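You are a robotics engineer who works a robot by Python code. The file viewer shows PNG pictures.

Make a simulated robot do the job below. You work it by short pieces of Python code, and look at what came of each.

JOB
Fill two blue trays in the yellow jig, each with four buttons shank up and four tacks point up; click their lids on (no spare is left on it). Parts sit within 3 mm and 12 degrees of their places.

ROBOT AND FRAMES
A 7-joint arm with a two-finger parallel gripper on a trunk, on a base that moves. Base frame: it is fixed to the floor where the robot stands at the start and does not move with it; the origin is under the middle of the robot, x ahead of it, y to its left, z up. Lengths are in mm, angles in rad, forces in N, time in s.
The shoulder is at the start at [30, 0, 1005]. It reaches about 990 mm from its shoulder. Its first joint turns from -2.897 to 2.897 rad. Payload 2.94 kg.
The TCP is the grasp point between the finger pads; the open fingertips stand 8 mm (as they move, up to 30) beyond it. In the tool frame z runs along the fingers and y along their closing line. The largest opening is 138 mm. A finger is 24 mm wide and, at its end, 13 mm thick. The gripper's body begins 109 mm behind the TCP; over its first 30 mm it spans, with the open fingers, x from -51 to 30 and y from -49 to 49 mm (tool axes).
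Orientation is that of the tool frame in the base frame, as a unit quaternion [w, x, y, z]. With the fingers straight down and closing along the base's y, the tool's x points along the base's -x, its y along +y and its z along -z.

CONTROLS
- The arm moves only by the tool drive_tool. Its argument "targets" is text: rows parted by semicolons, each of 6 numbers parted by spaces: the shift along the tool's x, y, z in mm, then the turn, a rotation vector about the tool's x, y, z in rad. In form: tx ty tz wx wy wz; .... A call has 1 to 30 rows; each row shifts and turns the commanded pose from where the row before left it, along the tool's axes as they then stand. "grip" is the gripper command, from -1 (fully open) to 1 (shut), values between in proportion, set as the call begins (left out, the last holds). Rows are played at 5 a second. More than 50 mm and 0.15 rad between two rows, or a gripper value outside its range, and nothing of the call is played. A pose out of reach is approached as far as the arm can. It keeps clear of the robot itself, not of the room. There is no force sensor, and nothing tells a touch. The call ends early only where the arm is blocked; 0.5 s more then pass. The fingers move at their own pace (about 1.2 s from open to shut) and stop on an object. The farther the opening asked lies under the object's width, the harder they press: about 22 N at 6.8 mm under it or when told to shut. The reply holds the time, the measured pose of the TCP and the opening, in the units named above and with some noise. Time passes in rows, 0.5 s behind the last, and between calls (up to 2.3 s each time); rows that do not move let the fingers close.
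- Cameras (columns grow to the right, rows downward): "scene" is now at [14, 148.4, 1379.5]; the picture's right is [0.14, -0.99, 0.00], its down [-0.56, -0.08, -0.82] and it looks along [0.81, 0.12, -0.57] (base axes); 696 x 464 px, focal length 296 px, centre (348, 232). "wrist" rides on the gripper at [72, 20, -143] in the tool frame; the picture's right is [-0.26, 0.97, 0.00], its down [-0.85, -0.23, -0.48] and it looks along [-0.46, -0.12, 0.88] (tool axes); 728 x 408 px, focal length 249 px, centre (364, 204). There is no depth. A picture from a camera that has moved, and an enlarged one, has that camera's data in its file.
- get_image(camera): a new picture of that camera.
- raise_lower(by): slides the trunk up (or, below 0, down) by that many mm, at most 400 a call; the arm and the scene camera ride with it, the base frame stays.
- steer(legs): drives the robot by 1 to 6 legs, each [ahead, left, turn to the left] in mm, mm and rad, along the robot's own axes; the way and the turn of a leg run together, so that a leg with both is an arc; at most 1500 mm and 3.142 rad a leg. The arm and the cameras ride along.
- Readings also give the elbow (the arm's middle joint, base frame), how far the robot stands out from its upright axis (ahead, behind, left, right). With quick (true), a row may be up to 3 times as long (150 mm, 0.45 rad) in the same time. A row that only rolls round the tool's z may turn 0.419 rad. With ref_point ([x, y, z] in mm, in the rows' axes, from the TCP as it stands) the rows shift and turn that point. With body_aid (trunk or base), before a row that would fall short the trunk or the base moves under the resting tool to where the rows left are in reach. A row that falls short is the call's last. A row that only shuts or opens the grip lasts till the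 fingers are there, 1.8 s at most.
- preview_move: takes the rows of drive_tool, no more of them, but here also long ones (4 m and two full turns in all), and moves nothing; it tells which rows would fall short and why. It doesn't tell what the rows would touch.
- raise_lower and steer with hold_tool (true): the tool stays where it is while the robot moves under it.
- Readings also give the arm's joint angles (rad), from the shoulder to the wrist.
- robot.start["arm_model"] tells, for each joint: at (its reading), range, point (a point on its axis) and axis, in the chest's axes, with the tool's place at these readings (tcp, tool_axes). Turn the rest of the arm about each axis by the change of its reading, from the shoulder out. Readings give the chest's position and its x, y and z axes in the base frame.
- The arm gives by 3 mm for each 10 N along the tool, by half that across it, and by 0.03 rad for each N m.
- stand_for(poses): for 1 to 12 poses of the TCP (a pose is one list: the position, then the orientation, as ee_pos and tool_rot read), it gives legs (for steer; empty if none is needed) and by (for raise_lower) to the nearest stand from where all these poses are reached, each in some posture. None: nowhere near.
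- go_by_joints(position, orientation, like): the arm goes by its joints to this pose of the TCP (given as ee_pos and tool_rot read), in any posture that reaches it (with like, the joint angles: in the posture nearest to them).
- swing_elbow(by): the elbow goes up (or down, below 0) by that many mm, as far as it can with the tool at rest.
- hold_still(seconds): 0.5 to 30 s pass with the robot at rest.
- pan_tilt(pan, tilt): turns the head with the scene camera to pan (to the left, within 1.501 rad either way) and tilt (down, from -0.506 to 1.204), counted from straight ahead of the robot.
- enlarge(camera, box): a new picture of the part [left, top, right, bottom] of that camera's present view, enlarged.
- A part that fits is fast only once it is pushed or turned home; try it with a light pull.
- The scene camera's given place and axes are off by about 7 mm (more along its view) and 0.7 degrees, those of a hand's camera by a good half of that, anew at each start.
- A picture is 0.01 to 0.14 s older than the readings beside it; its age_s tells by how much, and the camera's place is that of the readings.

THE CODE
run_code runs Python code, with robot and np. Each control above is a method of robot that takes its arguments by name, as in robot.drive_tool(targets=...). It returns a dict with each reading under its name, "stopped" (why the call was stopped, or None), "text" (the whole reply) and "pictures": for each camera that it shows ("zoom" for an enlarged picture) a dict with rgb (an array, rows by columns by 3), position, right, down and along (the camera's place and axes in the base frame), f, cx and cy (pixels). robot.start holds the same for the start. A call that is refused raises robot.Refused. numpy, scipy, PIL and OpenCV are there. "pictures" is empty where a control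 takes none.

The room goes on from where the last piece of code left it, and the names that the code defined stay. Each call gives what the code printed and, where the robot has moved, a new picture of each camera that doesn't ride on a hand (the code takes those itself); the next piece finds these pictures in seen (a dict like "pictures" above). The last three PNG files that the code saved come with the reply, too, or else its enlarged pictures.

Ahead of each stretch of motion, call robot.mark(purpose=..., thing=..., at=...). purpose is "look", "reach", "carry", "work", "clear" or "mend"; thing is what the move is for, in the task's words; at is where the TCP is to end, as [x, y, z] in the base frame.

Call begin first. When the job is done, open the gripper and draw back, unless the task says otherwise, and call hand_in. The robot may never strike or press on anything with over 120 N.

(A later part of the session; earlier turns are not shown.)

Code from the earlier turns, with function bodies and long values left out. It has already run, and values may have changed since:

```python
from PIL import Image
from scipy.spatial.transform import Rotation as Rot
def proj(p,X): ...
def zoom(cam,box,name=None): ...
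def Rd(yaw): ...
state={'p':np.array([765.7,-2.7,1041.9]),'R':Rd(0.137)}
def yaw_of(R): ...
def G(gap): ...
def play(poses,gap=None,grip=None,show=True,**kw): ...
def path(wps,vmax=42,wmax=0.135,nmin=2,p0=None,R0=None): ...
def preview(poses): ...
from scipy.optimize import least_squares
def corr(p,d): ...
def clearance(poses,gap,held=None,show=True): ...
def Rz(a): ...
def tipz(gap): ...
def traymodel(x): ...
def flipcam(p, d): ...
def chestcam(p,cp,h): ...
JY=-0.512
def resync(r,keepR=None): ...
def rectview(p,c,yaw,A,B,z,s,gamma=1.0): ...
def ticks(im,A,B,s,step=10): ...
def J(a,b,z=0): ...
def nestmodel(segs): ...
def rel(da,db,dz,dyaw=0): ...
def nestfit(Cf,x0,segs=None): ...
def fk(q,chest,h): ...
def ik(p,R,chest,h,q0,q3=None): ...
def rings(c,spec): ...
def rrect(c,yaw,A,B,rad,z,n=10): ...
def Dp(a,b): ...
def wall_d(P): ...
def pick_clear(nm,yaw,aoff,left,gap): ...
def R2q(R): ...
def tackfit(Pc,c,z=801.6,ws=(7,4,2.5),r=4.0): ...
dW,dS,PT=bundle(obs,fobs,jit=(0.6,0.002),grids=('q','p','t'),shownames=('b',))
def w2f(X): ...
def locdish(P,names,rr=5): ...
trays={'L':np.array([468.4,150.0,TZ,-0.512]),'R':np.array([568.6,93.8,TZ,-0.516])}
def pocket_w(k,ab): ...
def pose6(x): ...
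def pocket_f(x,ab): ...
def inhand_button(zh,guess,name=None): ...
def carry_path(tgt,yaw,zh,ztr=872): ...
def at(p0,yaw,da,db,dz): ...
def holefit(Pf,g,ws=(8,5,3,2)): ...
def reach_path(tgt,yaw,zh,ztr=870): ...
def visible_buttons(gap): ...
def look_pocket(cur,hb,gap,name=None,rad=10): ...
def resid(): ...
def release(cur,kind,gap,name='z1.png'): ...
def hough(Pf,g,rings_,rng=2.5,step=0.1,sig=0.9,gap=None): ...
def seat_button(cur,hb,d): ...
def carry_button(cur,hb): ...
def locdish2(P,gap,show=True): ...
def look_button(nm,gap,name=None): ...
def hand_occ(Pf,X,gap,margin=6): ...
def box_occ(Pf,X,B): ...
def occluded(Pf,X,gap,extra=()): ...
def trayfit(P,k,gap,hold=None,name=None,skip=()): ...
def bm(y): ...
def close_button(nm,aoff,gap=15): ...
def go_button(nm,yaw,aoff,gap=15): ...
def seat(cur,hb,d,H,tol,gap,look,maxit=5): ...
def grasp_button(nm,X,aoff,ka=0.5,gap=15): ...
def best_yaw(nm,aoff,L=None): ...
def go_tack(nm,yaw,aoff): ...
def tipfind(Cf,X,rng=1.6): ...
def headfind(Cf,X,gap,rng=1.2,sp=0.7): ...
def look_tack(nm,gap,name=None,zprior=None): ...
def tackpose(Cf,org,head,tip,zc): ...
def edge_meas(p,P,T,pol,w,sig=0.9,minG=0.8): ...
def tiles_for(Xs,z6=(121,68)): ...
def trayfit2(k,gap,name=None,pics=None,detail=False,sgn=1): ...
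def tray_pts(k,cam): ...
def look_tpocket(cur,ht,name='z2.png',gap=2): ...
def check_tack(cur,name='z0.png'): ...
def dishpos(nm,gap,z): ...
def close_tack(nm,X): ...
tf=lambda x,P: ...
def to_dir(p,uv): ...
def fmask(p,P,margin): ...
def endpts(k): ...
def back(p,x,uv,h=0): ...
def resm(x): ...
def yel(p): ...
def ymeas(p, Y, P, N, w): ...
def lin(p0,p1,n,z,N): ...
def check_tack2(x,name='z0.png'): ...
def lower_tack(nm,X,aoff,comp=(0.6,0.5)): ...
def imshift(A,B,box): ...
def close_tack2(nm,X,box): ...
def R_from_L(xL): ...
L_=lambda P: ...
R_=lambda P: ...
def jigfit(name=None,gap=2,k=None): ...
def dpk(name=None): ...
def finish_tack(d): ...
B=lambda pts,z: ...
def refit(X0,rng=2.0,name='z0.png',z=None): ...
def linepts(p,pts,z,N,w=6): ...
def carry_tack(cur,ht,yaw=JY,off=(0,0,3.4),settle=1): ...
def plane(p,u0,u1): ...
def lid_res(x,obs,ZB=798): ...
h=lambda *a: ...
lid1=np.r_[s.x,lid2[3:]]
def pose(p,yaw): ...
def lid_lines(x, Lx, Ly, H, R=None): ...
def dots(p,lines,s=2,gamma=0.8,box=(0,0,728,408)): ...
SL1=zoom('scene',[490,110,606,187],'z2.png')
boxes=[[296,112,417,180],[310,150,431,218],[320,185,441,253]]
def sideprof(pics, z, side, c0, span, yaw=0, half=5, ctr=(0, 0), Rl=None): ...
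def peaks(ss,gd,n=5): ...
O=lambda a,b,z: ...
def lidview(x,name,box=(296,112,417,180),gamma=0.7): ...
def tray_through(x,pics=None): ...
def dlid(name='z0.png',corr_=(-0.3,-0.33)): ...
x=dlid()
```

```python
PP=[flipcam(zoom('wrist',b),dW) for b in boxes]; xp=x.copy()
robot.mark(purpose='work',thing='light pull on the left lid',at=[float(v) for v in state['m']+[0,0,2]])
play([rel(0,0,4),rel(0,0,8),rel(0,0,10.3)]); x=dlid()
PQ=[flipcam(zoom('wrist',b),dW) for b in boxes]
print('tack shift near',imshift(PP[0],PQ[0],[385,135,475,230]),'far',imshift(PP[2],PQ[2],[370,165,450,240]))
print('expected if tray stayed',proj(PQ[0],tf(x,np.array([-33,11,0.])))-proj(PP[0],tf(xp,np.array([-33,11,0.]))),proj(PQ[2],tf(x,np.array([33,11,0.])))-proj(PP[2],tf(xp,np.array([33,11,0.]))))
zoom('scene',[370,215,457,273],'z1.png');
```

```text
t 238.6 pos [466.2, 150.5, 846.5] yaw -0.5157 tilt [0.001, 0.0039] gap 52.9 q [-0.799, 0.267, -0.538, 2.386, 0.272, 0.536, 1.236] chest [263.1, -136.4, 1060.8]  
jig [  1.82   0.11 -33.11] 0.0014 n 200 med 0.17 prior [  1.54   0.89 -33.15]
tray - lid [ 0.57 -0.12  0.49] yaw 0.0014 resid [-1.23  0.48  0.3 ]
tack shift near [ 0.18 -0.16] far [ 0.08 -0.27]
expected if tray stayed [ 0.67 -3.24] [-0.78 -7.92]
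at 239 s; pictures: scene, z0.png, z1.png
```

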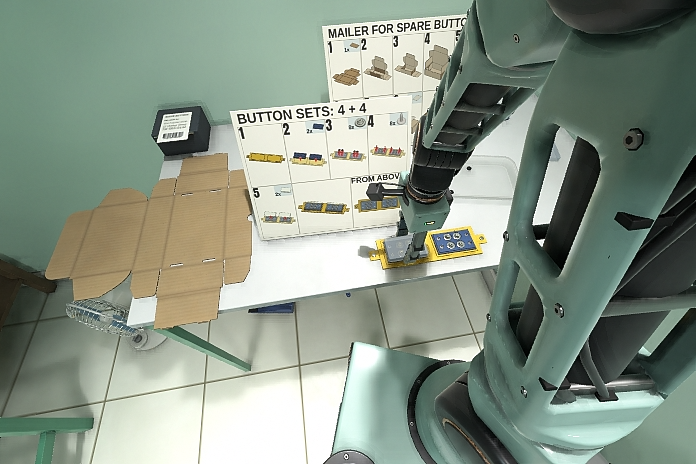

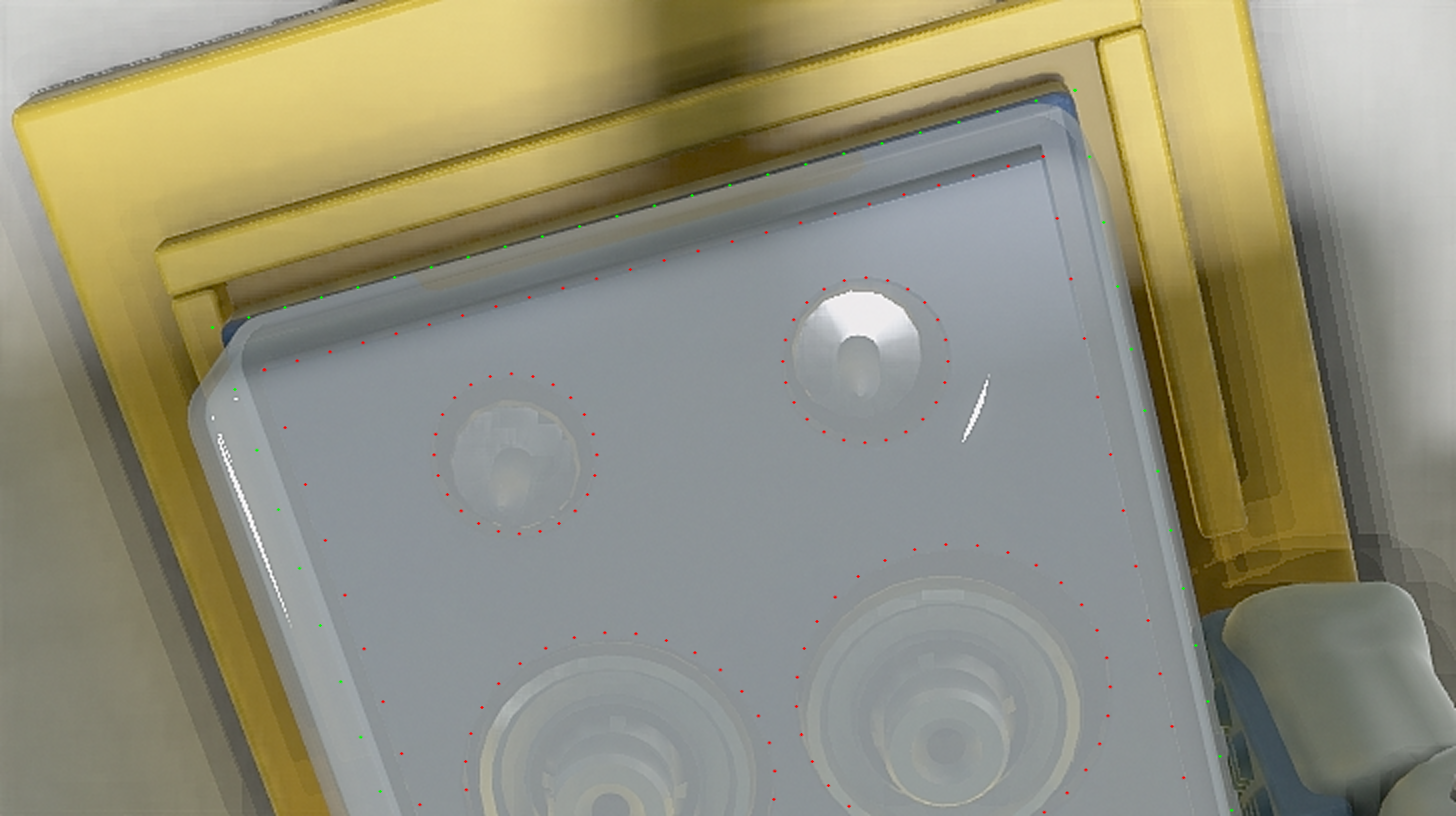

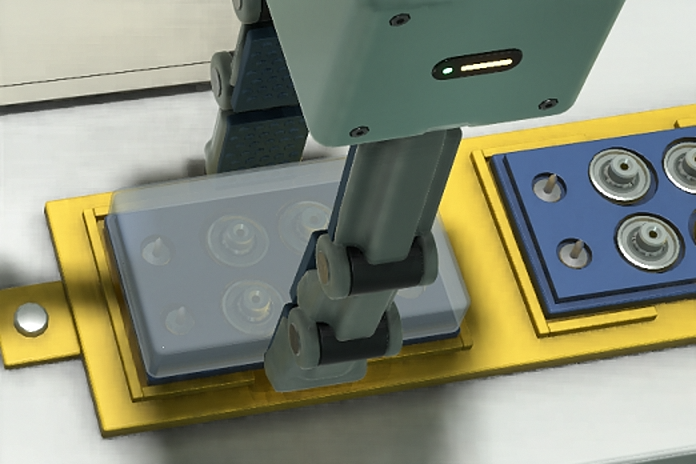

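```python
robot.mark(purpose='carry',thing='closed left tray back into its nest',at=[float(v) for v in state['m']-[0,0,2.3]])
play([rel(0,0.3,-1.8),rel(0,0.3,-2.9)]); x=dlid(None)
if x[2]>-31.3:
    robot.mark(purpose='clear',thing='left lid',at=[float(v) for v in state['m']+[0,0,40]])
    play([rel(0,0,0)],gap=70); x=dlid('z0.png'); zoom('scene',[370,215,457,273],'z1.png');
```

```text
t 239.2 pos [466.6, 149.6, 843.3] yaw -0.5157 tilt [0.001, 0.0039] gap 52.9 q [-0.792, 0.279, -0.532, 2.382, 0.281, 0.532, 1.227] chest [262.8, -136.8, 1061.2]  
jig [  1.81   0.1  -30.89] 0.0012 n 386 med 0.20 prior [  1.15   1.03 -30.1 ]
tray - lid [ 0.56 -0.13  2.71] yaw 0.0012 resid [-0.44 -0.41 -0.  ]
t 240.0 pos [466.9, 149.4, 840.5] yaw -0.5176 tilt [-0.0034, 0.003] gap 69.9 q [-0.791, 0.283, -0.529, 2.384, 0.286, 0.527, 1.222] chest [263.0, -136.6, 1061.0]  
jig [  1.69   0.33 -28.79] 0.0012 n 386 med 0.22 prior [  0.97   1.04 -28.7 ]
tray - lid [0.44 0.1  4.81] yaw 0.0012 resid [-0.08 -0.43 -2.8 ]
at 240 s; pictures: scene, z0.png, z1.png
```

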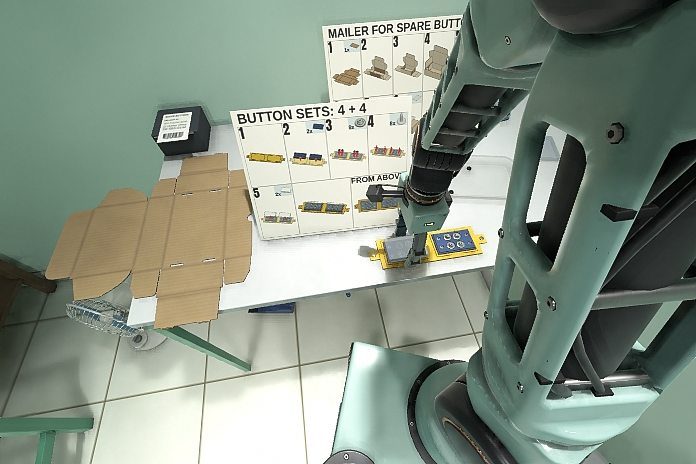

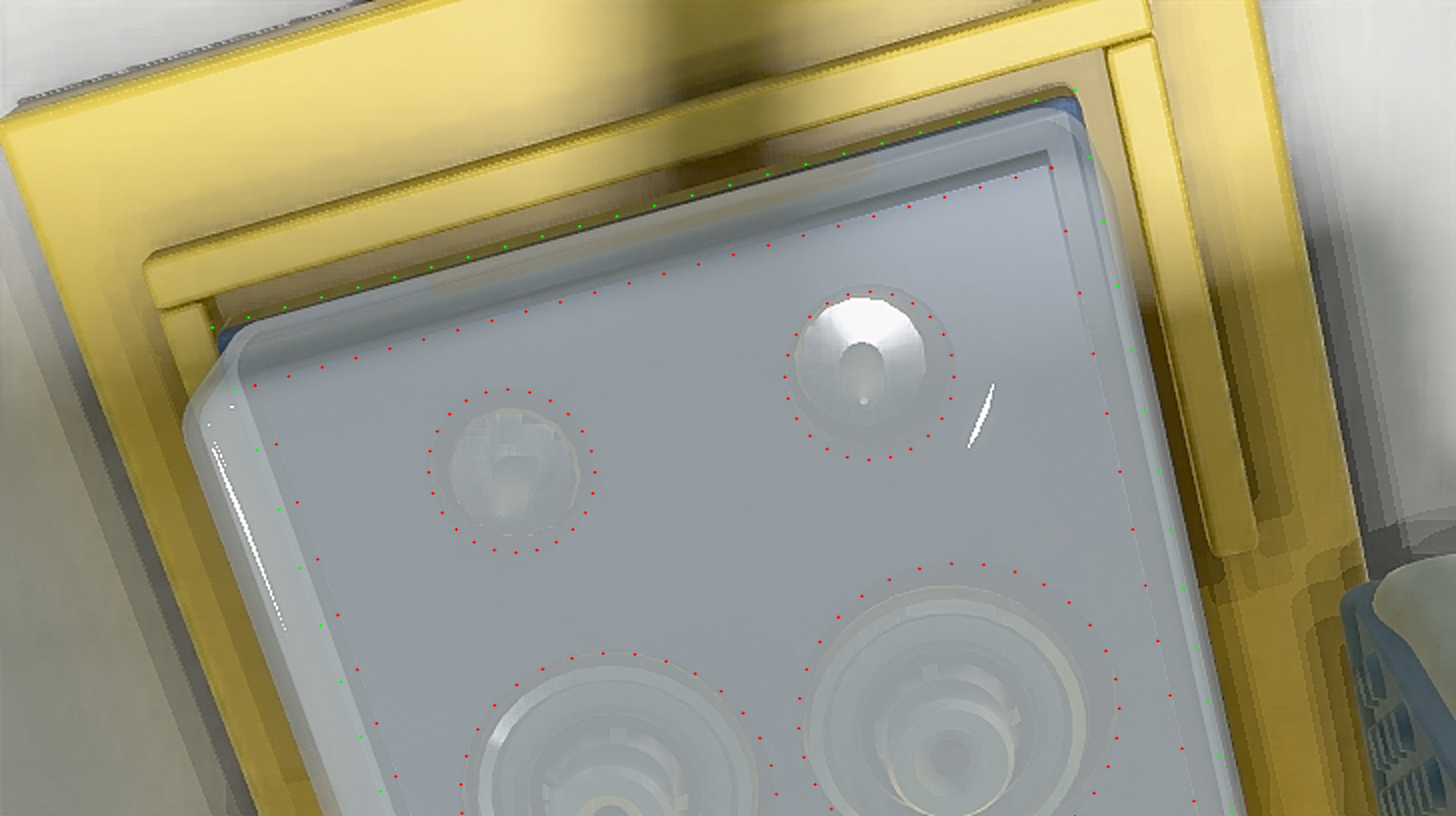

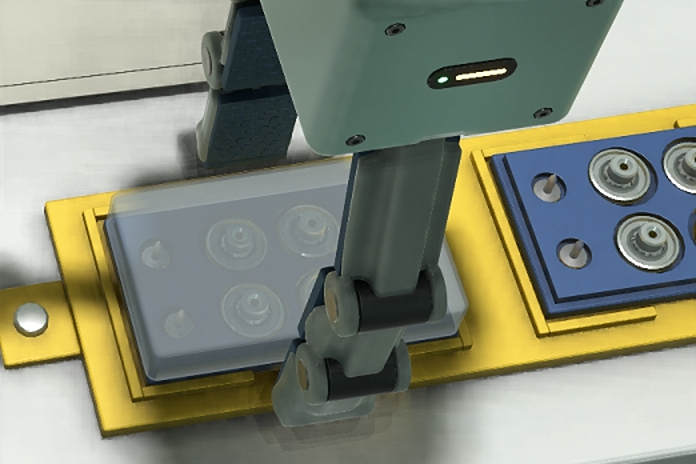

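```python
def Ry(p): c,s=np.cos(p),np.sin(p); return np.array([[c,0,s],[0,1,0],[-s,0,c]])
def Rt(yaw,th): return Rz(yaw)@Ry(-th)@Rd(0)
q=np.array(state['r']['joint angles']); ch=np.array([263.,-137,1062])
# lid 1 from the scene zoom as a cross-check
Sq=corr(SL1,dS)
obsS=[(Sq,(266,155),(370,160),1),(Sq,(374,163),(423,286),1),(Sq,(298,306),(404,311),0),(Sq,(248,183),(290,302),0)]
s=least_squares(lambda v:lid_res(np.r_[v,88.7,52.8,16.4],obsS),lid1[:3]); print('scene',np.round(s.x,3).tolist(),s.fun,'wrist',lid1[:3])
for th in(0.2,0.25,0.3,0.35,0.4):
    o=[]
    for dz in(0,35):
        tip=np.r_[lid1[:2],798+7+dz]; P=tip-Rt(0.8,th)@[0,0,29.3]
        qq,e=ik(P,Rt(0.8,th),ch,0.676,q); o.append((np.round(qq,2).tolist(),round(e,2)))
    tip=np.r_[trays['R'][:2],816]; P=tip-Rt(JY,th)@[0,0,29.3]; qq,e=ik(P,Rt(JY,th),ch,0.676,q); o.append((np.round(qq,2).tolist(),round(e,2)))
    print(th,o)
print([j['range'] for j in robot.start['arm_model']['joints']] if 'joints' in robot.start['arm_model'] else robot.start['arm_model'])
```

```text
scene [1013.375, 128.724, 0.797] [-1.66 -1.07 -0.37 -1.22 -0.92 -1.81 -0.84 -0.75] wrist [1013.29  128.15    0.8 ]
0.2 [([0.34, 1.44, -0.53, 0.19, 0.63, 1.37, -0.57], 1.33), ([0.34, 1.39, -0.53, 0.19, 0.63, 1.41, -0.57], 2.75), ([-0.62, 0.32, -0.53, 2.35, -0.08, 0.46, 1.37], 0.0)]
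0.25 [([0.27, 1.29, -0.53, 0.53, 0.68, 1.19, -0.7], 0.0), ([0.28, 1.26, -0.53, 0.49, 0.66, 1.25, -0.67], 0.0), ([-0.66, 0.32, -0.53, 2.36, -0.19, 0.45, 1.52], 0.0)]
0.3 [([0.24, 1.22, -0.53, 0.7, 0.73, 1.08, -0.79], 0.0), ([0.24, 1.18, -0.53, 0.67, 0.71, 1.14, -0.76], 0.0), ([-0.7, 0.33, -0.53, 2.37, -0.31, 0.45, 1.67], 0.0)]
0.35 [([0.22, 1.17, -0.53, 0.83, 0.8, 1.0, -0.87], 0.0), ([0.22, 1.13, -0.53, 0.81, 0.76, 1.05, -0.84], 0.0), ([-0.75, 0.34, -0.53, 2.38, -0.42, 0.45, 1.81], 0.0)]
0.4 [([0.21, 1.14, -0.53, 0.93, 0.87, 0.92, -0.96], 0.0), ([0.21, 1.09, -0.53, 0.91, 0.83, 0.97, -0.92], 0.0), ([-0.79, 0.35, -0.53, 2.39, -0.52, 0.46, 1.95], 0.0)]
{'at': [0.03107, 0.05585, 0.0761, 1.75057, -0.00436, 1.33518, 0.04608], 'range': [[-2.86234, 2.86234], [-1.46608, 2.05949], [-2.56563, 2.56563], [0.03491, 2.56563], [-2.86234, 2.86234], [-2.00713, 2.00713], [-3.00197, 3.00197]], 'point': [[30.0, 0.0, -140.0], [30.0, 0.0, 0.0], [36.0, -0.2, 107.8], [84.2, 0.9, 357.5], [201.0, 6.2, 364.7], [432.2, 16.8, 309.1], [432.2, 16.8, 239.1]], 'axis': [[0.0, 0.0, -1.0], [0.031, 0.9995, 0.0], [0.0559, -0.0017, 0.9984], [-0.045, 0.999, 0.0043], [0.9714, 0.0448, -0.2333], [-0.046, 0.9989, 0.0], [0.0001, 0.0, -1.0]], 'slides': [False, False, False, False, False, False, False], 'tcp': [432.2, 16.8, 37.1], 'tool_axes': [[-1.0, 0.0, -0.0001], [0.0, 1.0, 0.0], [0.0001, 0.0, -1.0]]}
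at 240 s; pictures: none, as the robot has not moved
```

```python
TH=0.3; yl=0.798; hl_t=np.array([5.7,-0.2,-34.0])
G1=np.r_[1013.3,128.4,798]-Rz(yl)@hl_t+[0,0,0.8]; print(G1)
p0=state['p'].copy(); y0=yaw_of(state['R']); ua=Rz(yl)@[1,0,0]
wps=[(p0+[0.3,-0.2,16],Rt(y0,0)),(np.r_[p0[:2]+Rz(JY)[:2,0]*16,876],Rt(y0,0)),(np.r_[J(45,-2)[:2],886],Rt(y0+0.12,0.01)),(np.r_[720,85,890],Rt(0.15,0.12)),
     (np.r_[880,90,886],Rt(0.62,0.26)),(G1-22*ua+[0,0,42],Rt(yl,TH)),(G1-5*ua+[0,0,20],Rt(yl,TH))]
ps=path(wps,vmax=42)+[(G1-1*ua+[0,0,10],Rt(yl,TH)),(G1+[0,0,6],Rt(yl,TH)),(G1+[0,0,5],Rt(yl,TH))]
cl=clearance(ps,70); t=preview(ps)
print(np.round([p_[0] for p_ in ps]).tolist())
```

```text
[1009.18  124.46  832.8 ]
{'card1': (29, 0, [-16.0, 68.0, 3.0]), 'wallR': (42, 17, [-16.0, -68.0, 3.0])}
20 rows: every row is in reach
[[469.0, 149.0, 864.0], [488.0, 137.0, 878.0], [513.0, 118.0, 883.0], [543.0, 100.0, 885.0], [582.0, 93.0, 887.0], [622.0, 89.0, 888.0], [659.0, 86.0, 889.0], [698.0, 85.0, 890.0], [742.0, 85.0, 890.0], [784.0, 86.0, 889.0], [828.0, 87.0, 888.0], [870.0, 89.0, 886.0], [909.0, 92.0, 885.0], [944.0, 97.0, 883.0], [976.0, 103.0, 879.0], [999.0, 112.0, 871.0], [1006.0, 121.0, 853.0], [1008.0, 124.0, 843.0], [1009.0, 124.0, 839.0], [1009.0, 124.0, 838.0]]
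at 240 s; pictures: scene
```

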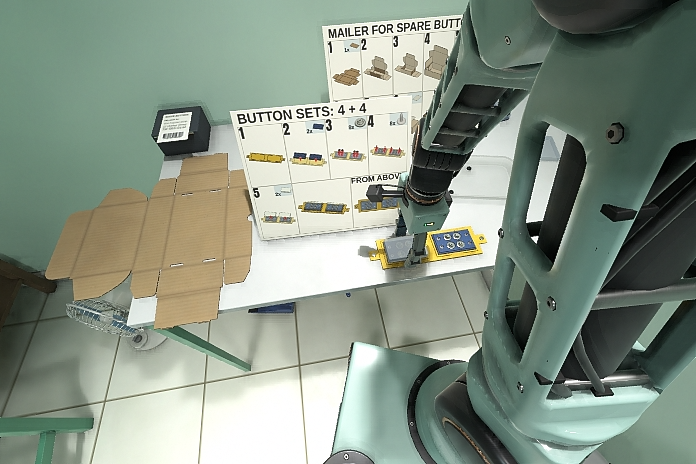

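```python
robot.mark(purpose='reach',thing='second lid',at=[float(v) for v in G1])
play(ps); YL=yl
def levcam(p):
    q=flipcam(p,dW)
    for k_ in('position','right','down','along'): q[k_]=Ry(-TH)@q[k_]
    return q
def rel2(da,db,dz,dyaw=0): return (state['p']+Rz(YL)@np.array([da,db,dz],float),Rz(dyaw)@state['R'])
def resid2():
    E=Rot.from_matrix(state['mR']@state['R'].T).as_rotvec(); return np.round(Rz(-YL)@(state['m']-state['p']),2).tolist(),np.round(Rz(-YL)@E,4).tolist()
print(resid2())
xl=np.r_[Rz(-YL)@(np.r_[1013.3,128.4,798]-0.5*(state['m']+state['p']))+[0,0,0.8],0]; print(xl)
GZ=levcam(zoom('wrist',[243,110,486,246])); Image.fromarray(dots(GZ,lid_lines(xl,88.7,52.8,16.4))).save('z0.png')
zoom('scene',[490,110,606,187],'z1.png');
```

```text
t 244.3 pos [1008.7, 124.3, 836.9] yaw 0.7931 tilt [0.2056, 0.2105] gap 69.9 q [0.346, 1.194, -0.182, 0.67, 0.365, 1.044, -0.654] chest [262.4, -137.6, 1061.3]  
([-0.45, 0.23, -0.9], [0.0011, 0.0013, -0.0045])
[  5.92  -0.32 -38.55   0.  ]
at 244 s; pictures: scene, z0.png, z1.png
```

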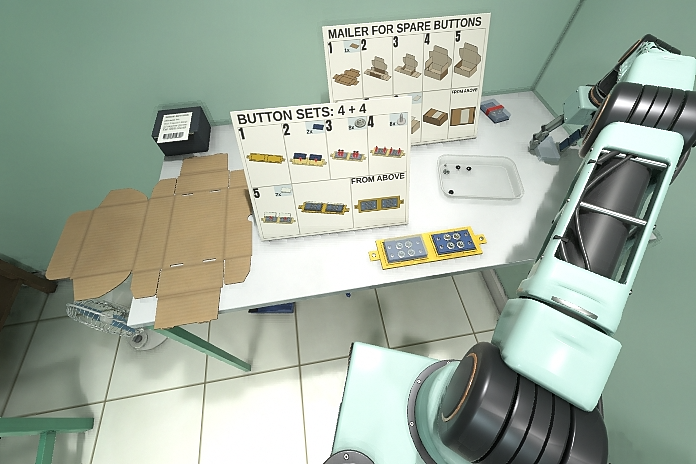

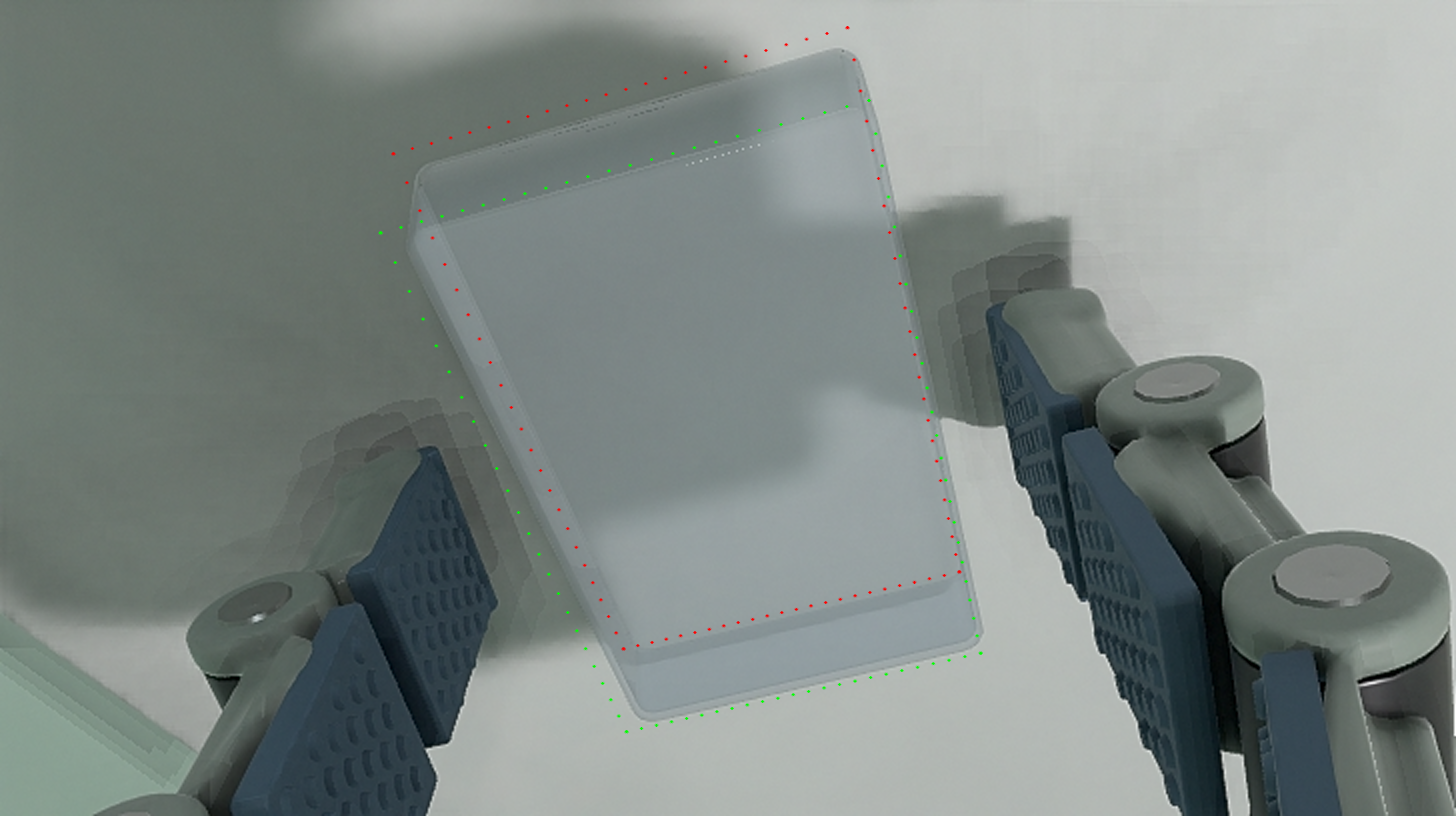

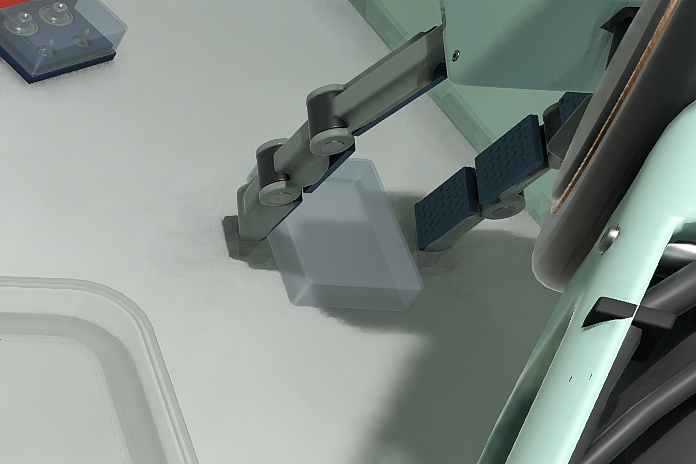

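```python
boxes2=[[300,118,421,186],[310,150,431,218],[320,180,441,248]]
LP=[levcam(zoom('wrist',b)) for b in boxes2]
def rimprof(LP,c,yaw=0,half=4.5):
    for nm_,side,c0,spans in(('near','a',-44.35,[(-20,-8),(8,20)]),('far','a',43.6,[(-18,-6),(6,18)]),('left','b',-25.65,[(-36,-20),(20,36)]),('right','b',25.65,[(-36,-20),(20,36)])):
        for sp in spans:
            ss,v,gd=sideprof(LP,c[2],side,c0,sp,half=half,ctr=c[:2],yaw=yaw); print(nm_,sp,peaks(ss-c0,gd,5))
rimprof(LP,np.array([9,0.7,-41]))
Image.fromarray(dots(LP[0],lid_lines(np.array([9,0.7,-41,0]),88.7,52.8,16.4))).save('z0.png'); Image.fromarray(dots(LP[2],lid_lines(np.array([9,0.7,-41,0]),88.7,52.8,16.4))).save('z1.png')
```

```text
near (-20, -8) [(0.3, 68.8), (0.5, -40.7), (0.78, 47.7), (1.06, -25.8), (1.58, -16.2)]
near (8, 20) []
far (-18, -6) [(1.1, -3.3), (1.62, -34.5), (2.02, 5.0), (2.34, -8.2), (4.34, 6.9)]
far (6, 18) [(0.58, -3.2), (1.42, -36.5), (1.78, 3.9), (2.1, -8.5), (4.34, 10.1)]
left (-36, -20) [(-4.3, 7.1), (-1.66, 7.7), (-1.46, -27.5), (-1.18, 15.2), (-0.94, -49.3)]
left (20, 36) [(-4.42, 24.1), (-1.38, 7.7), (-1.14, -11.2), (-0.9, 5.6), (-0.58, 21.3)]
right (-36, -20) [(-0.26, -35.2), (0.26, 41.4), (0.5, -11.7), (0.82, -11.7), (1.14, 141.8)]
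right (20, 36) [(0.06, -41.7), (0.58, 56.6), (0.86, -8.4), (1.22, -15.8), (1.5, 146.4)]
at 244 s; pictures: z0.png, z1.png
```

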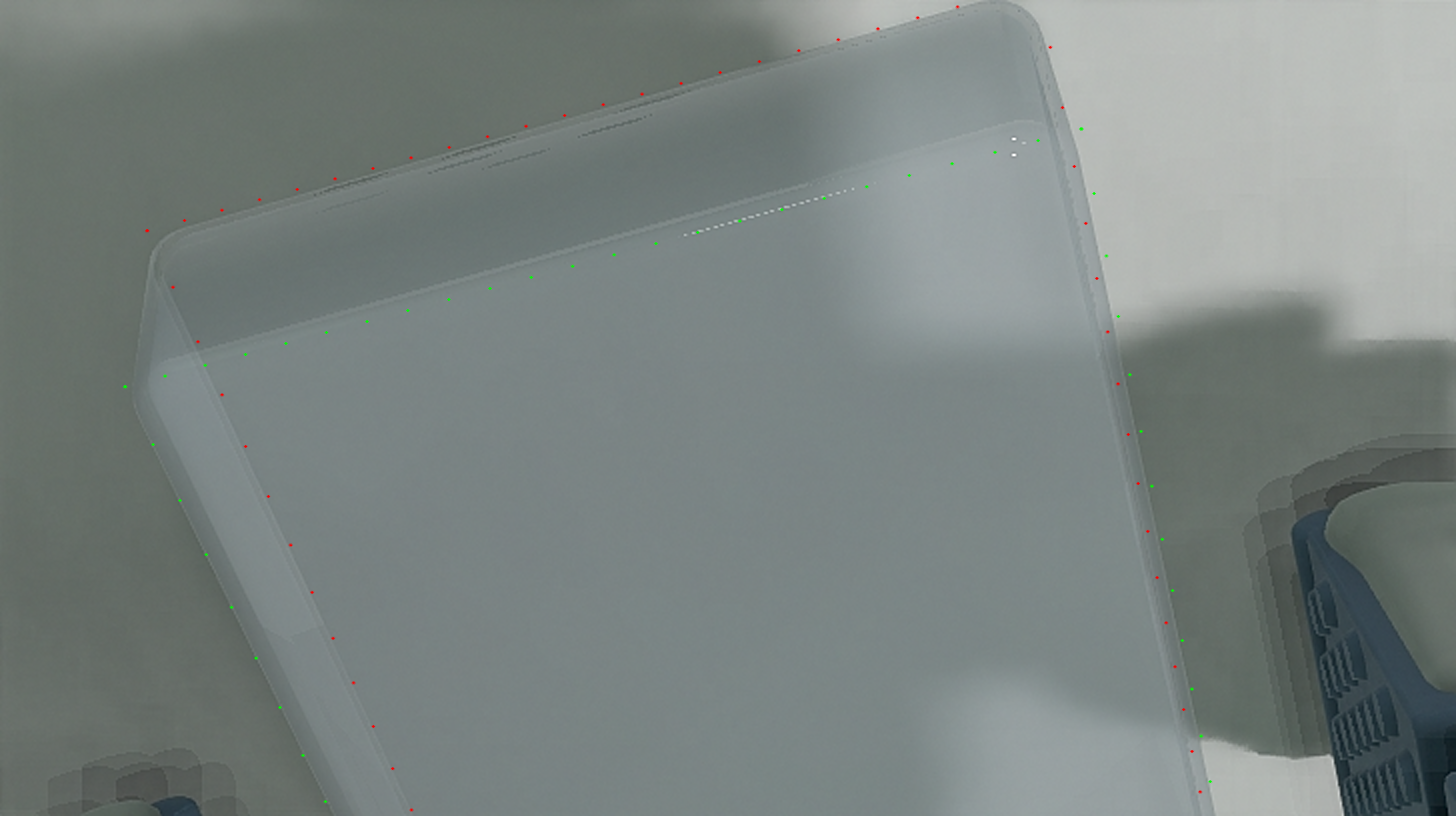

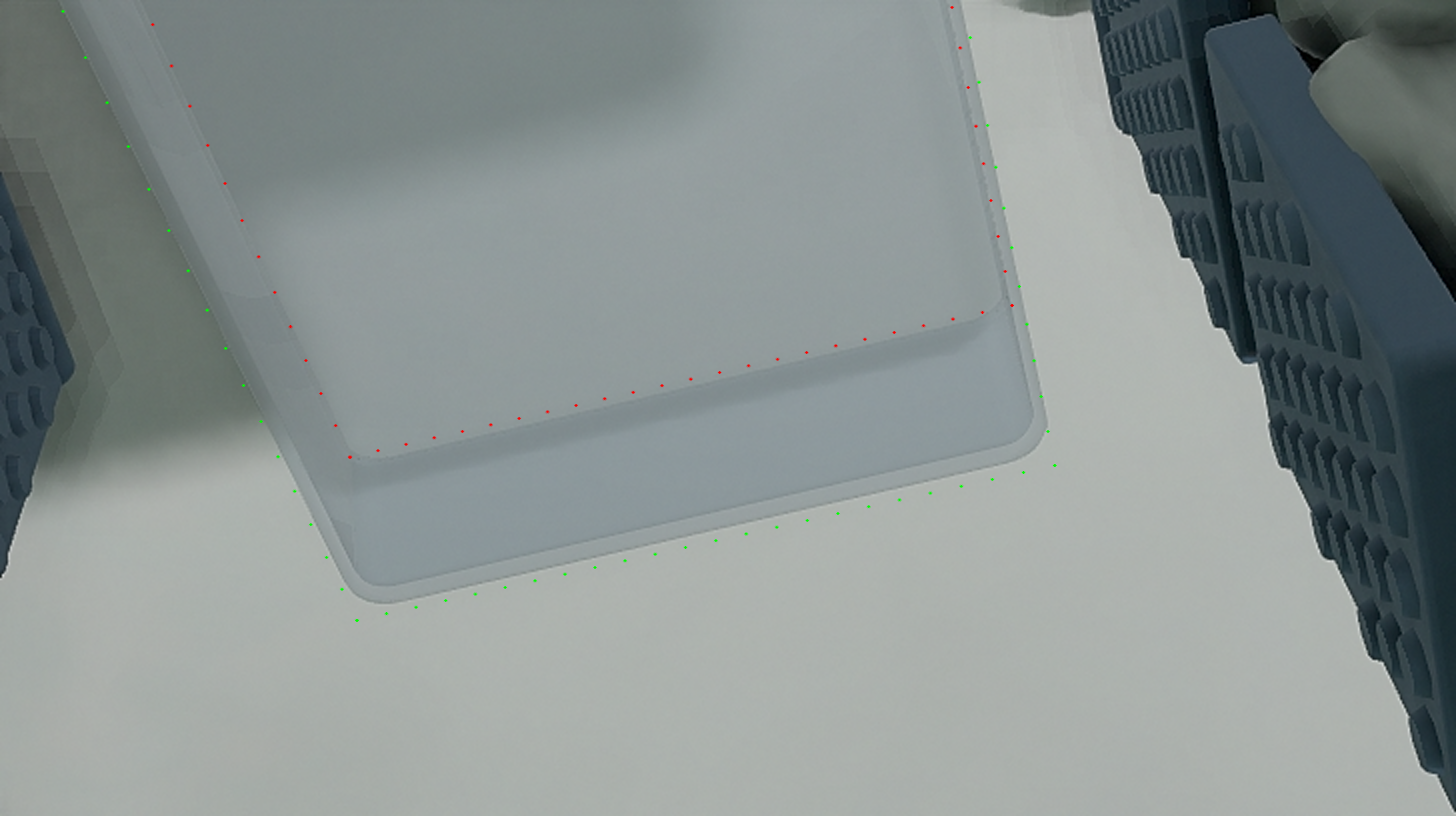

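```python
play([rel2(1.6,0.5,-2.7,0.002),rel2(2.3,0.6,-4.2,0.002)]); YL+=0.002
boxes2=[[296,112,417,180],[310,150,431,218],[320,182,441,250]]
LP=[levcam(zoom('wrist',b)) for b in boxes2]; print(resid2())
c=np.array([5.9,-0.1,-34.7]); rimprof(LP,c,half=3.5)
Image.fromarray(dots(LP[0],lid_lines(np.r_[c,0],88.7,52.8,15.4))).save('z0.png'); Image.fromarray(dots(LP[2],lid_lines(np.r_[c,0],88.7,52.8,15.4))).save('z1.png')
```

```text
t 245.1 pos [1010.8, 126.0, 831.7] yaw 0.8012 tilt [0.2021, 0.2123] gap 69.9 q [0.349, 1.211, -0.178, 0.651, 0.365, 1.045, -0.663] chest [262.5, -137.6, 1061.3]  
([-0.07, -0.69, -1.9], [0.0025, 0.0026, 0.0019])
near (-20, -8) [(1.78, 64.9), (1.94, -23.2), (2.06, 23.6), (2.26, 51.1), (2.98, -17.2)]
near (8, 20) [(-3.26, -9.5), (1.82, -19.3), (2.1, -11.0), (2.3, 37.2), (2.5, -20.0)]
far (-18, -6) [(2.02, -4.1), (2.38, 2.4), (2.7, -36.1), (3.06, 5.1), (3.34, -8.2)]
far (6, 18) [(1.46, -1.6), (2.06, -3.6), (2.66, -37.2), (3.06, 5.6), (3.3, -8.6)]
left (-36, -20) [(-3.1, 10.3), (-2.42, 56.8), (0.94, -29.6), (1.22, 18.5), (1.42, -58.6)]
left (20, 36) [(-3.1, 9.5), (-2.58, 41.6), (0.54, 9.0), (0.78, -15.0), (1.34, 15.2)]
right (-36, -20) [(-0.1, 13.6), (0.1, -14.3), (1.86, -45.8), (2.38, -15.0), (2.58, 59.9)]
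right (20, 36) [(1.74, -42.3), (2.22, -24.2), (2.46, 70.7), (3.14, -18.7), (3.38, 151.8)]
at 245 s; pictures: scene, z0.png, z1.png
```

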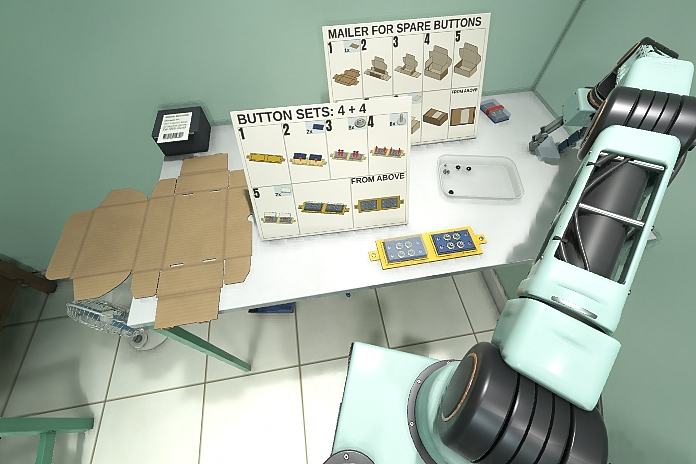

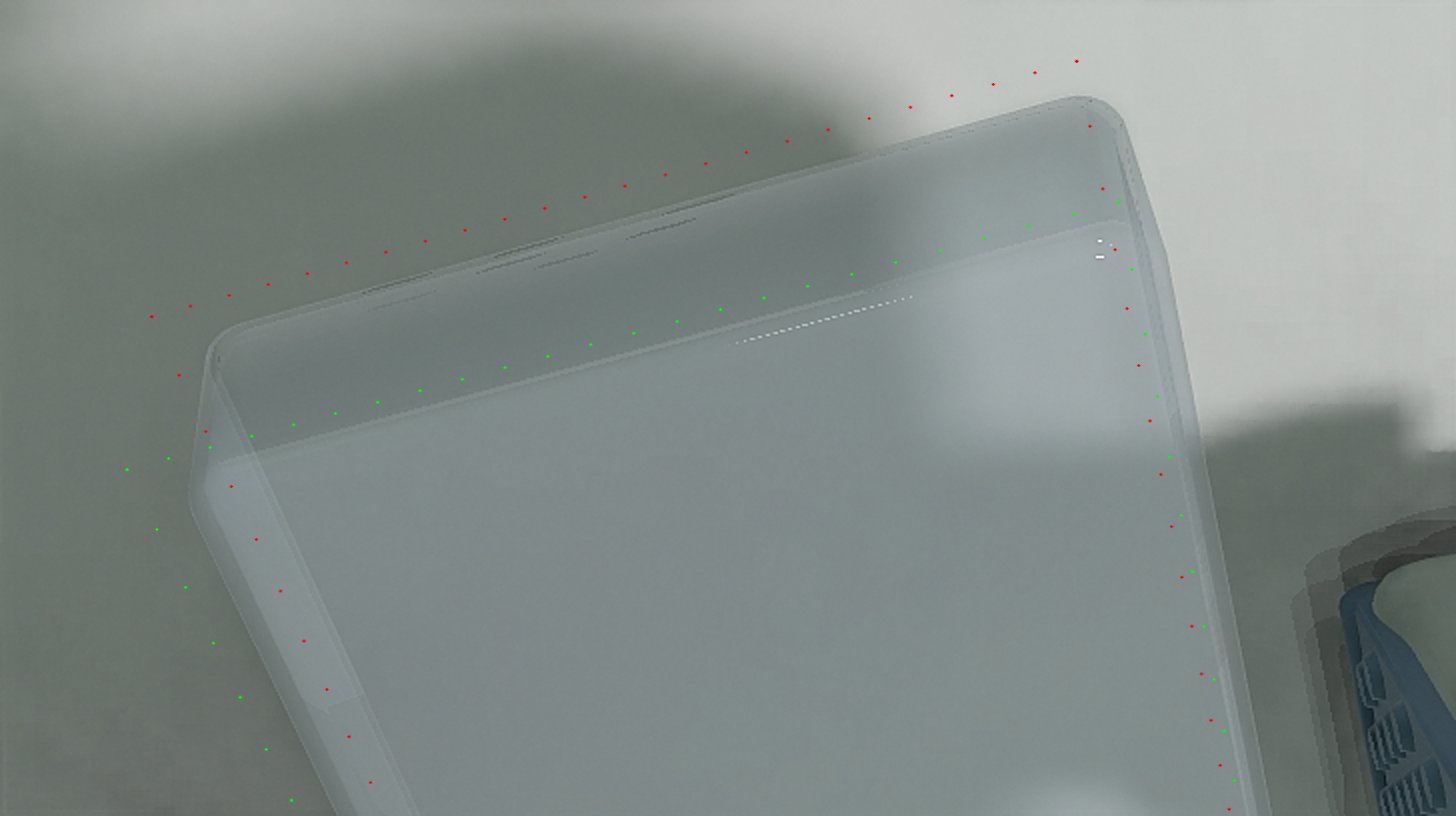

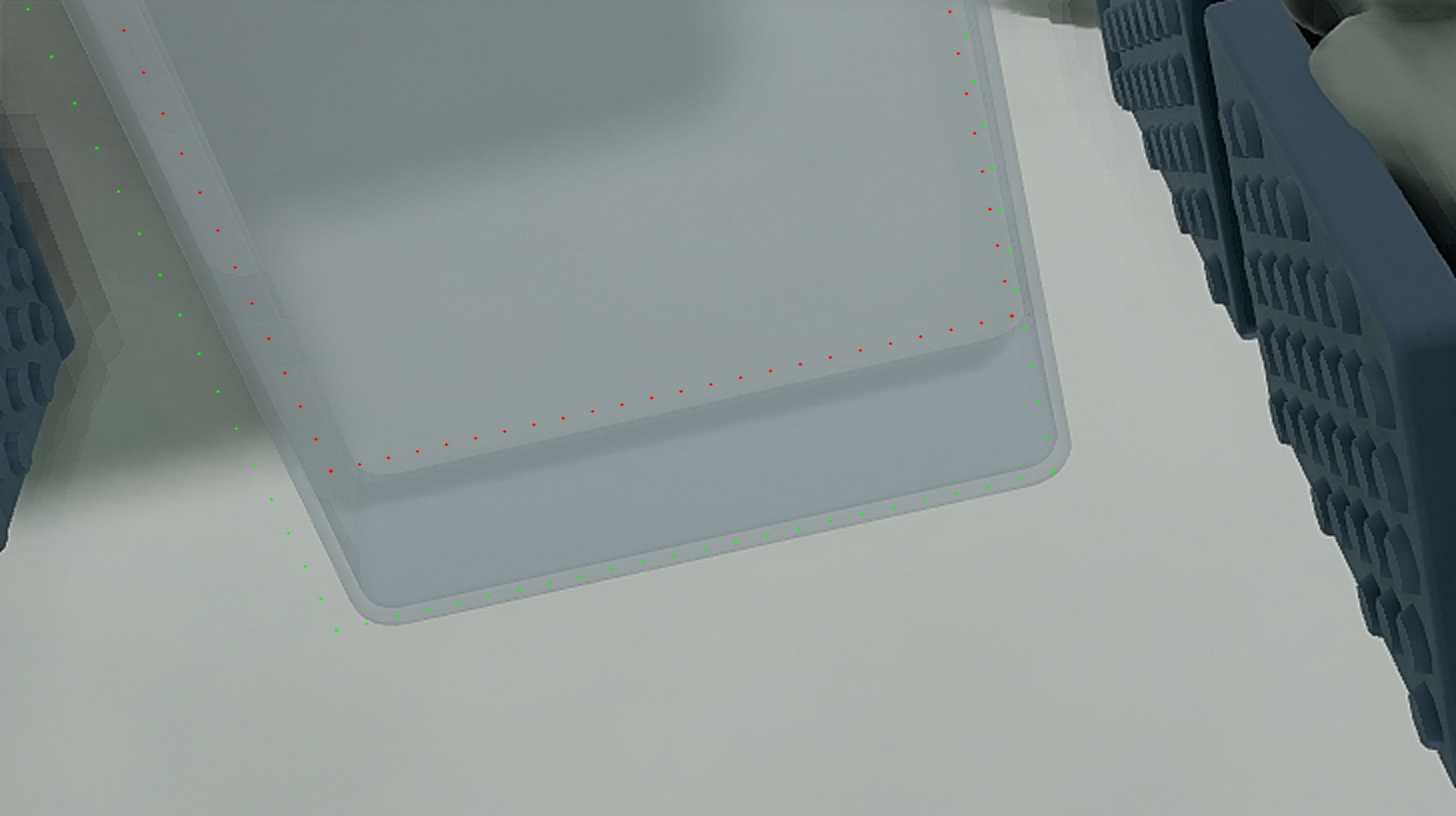

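```python
play([rel2(0,0,0)],gap=44); print(resid2())
LP=[levcam(zoom('wrist',b)) for b in boxes2]
c=np.array([7.0,-0.1,-33.3]); rimprof(LP,c,half=2.0)
Image.fromarray(dots(LP[0],lid_lines(np.r_[c,0],88.7,52.8,15.4))).save('z0.png'); Image.fromarray(dots(LP[2],lid_lines(np.r_[c,0],88.7,52.8,15.4))).save('z1.png')
zoom('scene',[500,115,587,173],'z2.png');
```

```text
t 245.8 pos [1010.5, 126.2, 831.7] yaw 0.7995 tilt [0.2031, 0.2104] gap 53.3 q [0.349, 1.211, -0.178, 0.653, 0.365, 1.045, -0.661] chest [262.4, -137.6, 1061.3]  
([-0.13, -0.33, -1.9], [0.001, 0.0032, -0.0002])
near (-20, -8) [(-0.2, 58.1), (-0.0, 36.4), (0.32, -11.1), (0.56, -10.9), (0.96, -16.1)]
near (8, 20) [(-0.16, -9.9), (0.04, 17.1), (0.2, -5.6), (0.84, -15.8), (1.56, -5.8)]
far (-18, -6) [(-0.6, -3.9), (-0.36, 1.0), (-0.04, -31.4), (0.64, -6.8), (1.72, 1.2)]
far (6, 18) [(-0.32, -3.8), (0.2, -31.2), (0.8, -6.9), (1.52, -1.1), (1.84, 0.8)]
left (-36, -20) [(-0.88, 2.0), (-0.36, 6.1), (0.32, -46.6), (0.6, 2.0), (1.4, 1.3)]
left (20, 36) [(-1.08, 6.0), (-0.48, -12.4), (-0.16, 9.0), (0.2, 6.0), (0.72, 5.5)]
right (-36, -20) [(0.36, -23.8), (0.8, -15.1), (1.04, 38.7), (1.64, -16.9), (1.88, 66.8)]
right (20, 36) [(-0.4, -28.4), (0.32, 42.7), (0.92, -48.7), (1.2, 88.2), (1.72, -174.1)]
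at 246 s; pictures: scene, z0.png, z1.png, z2.png
```

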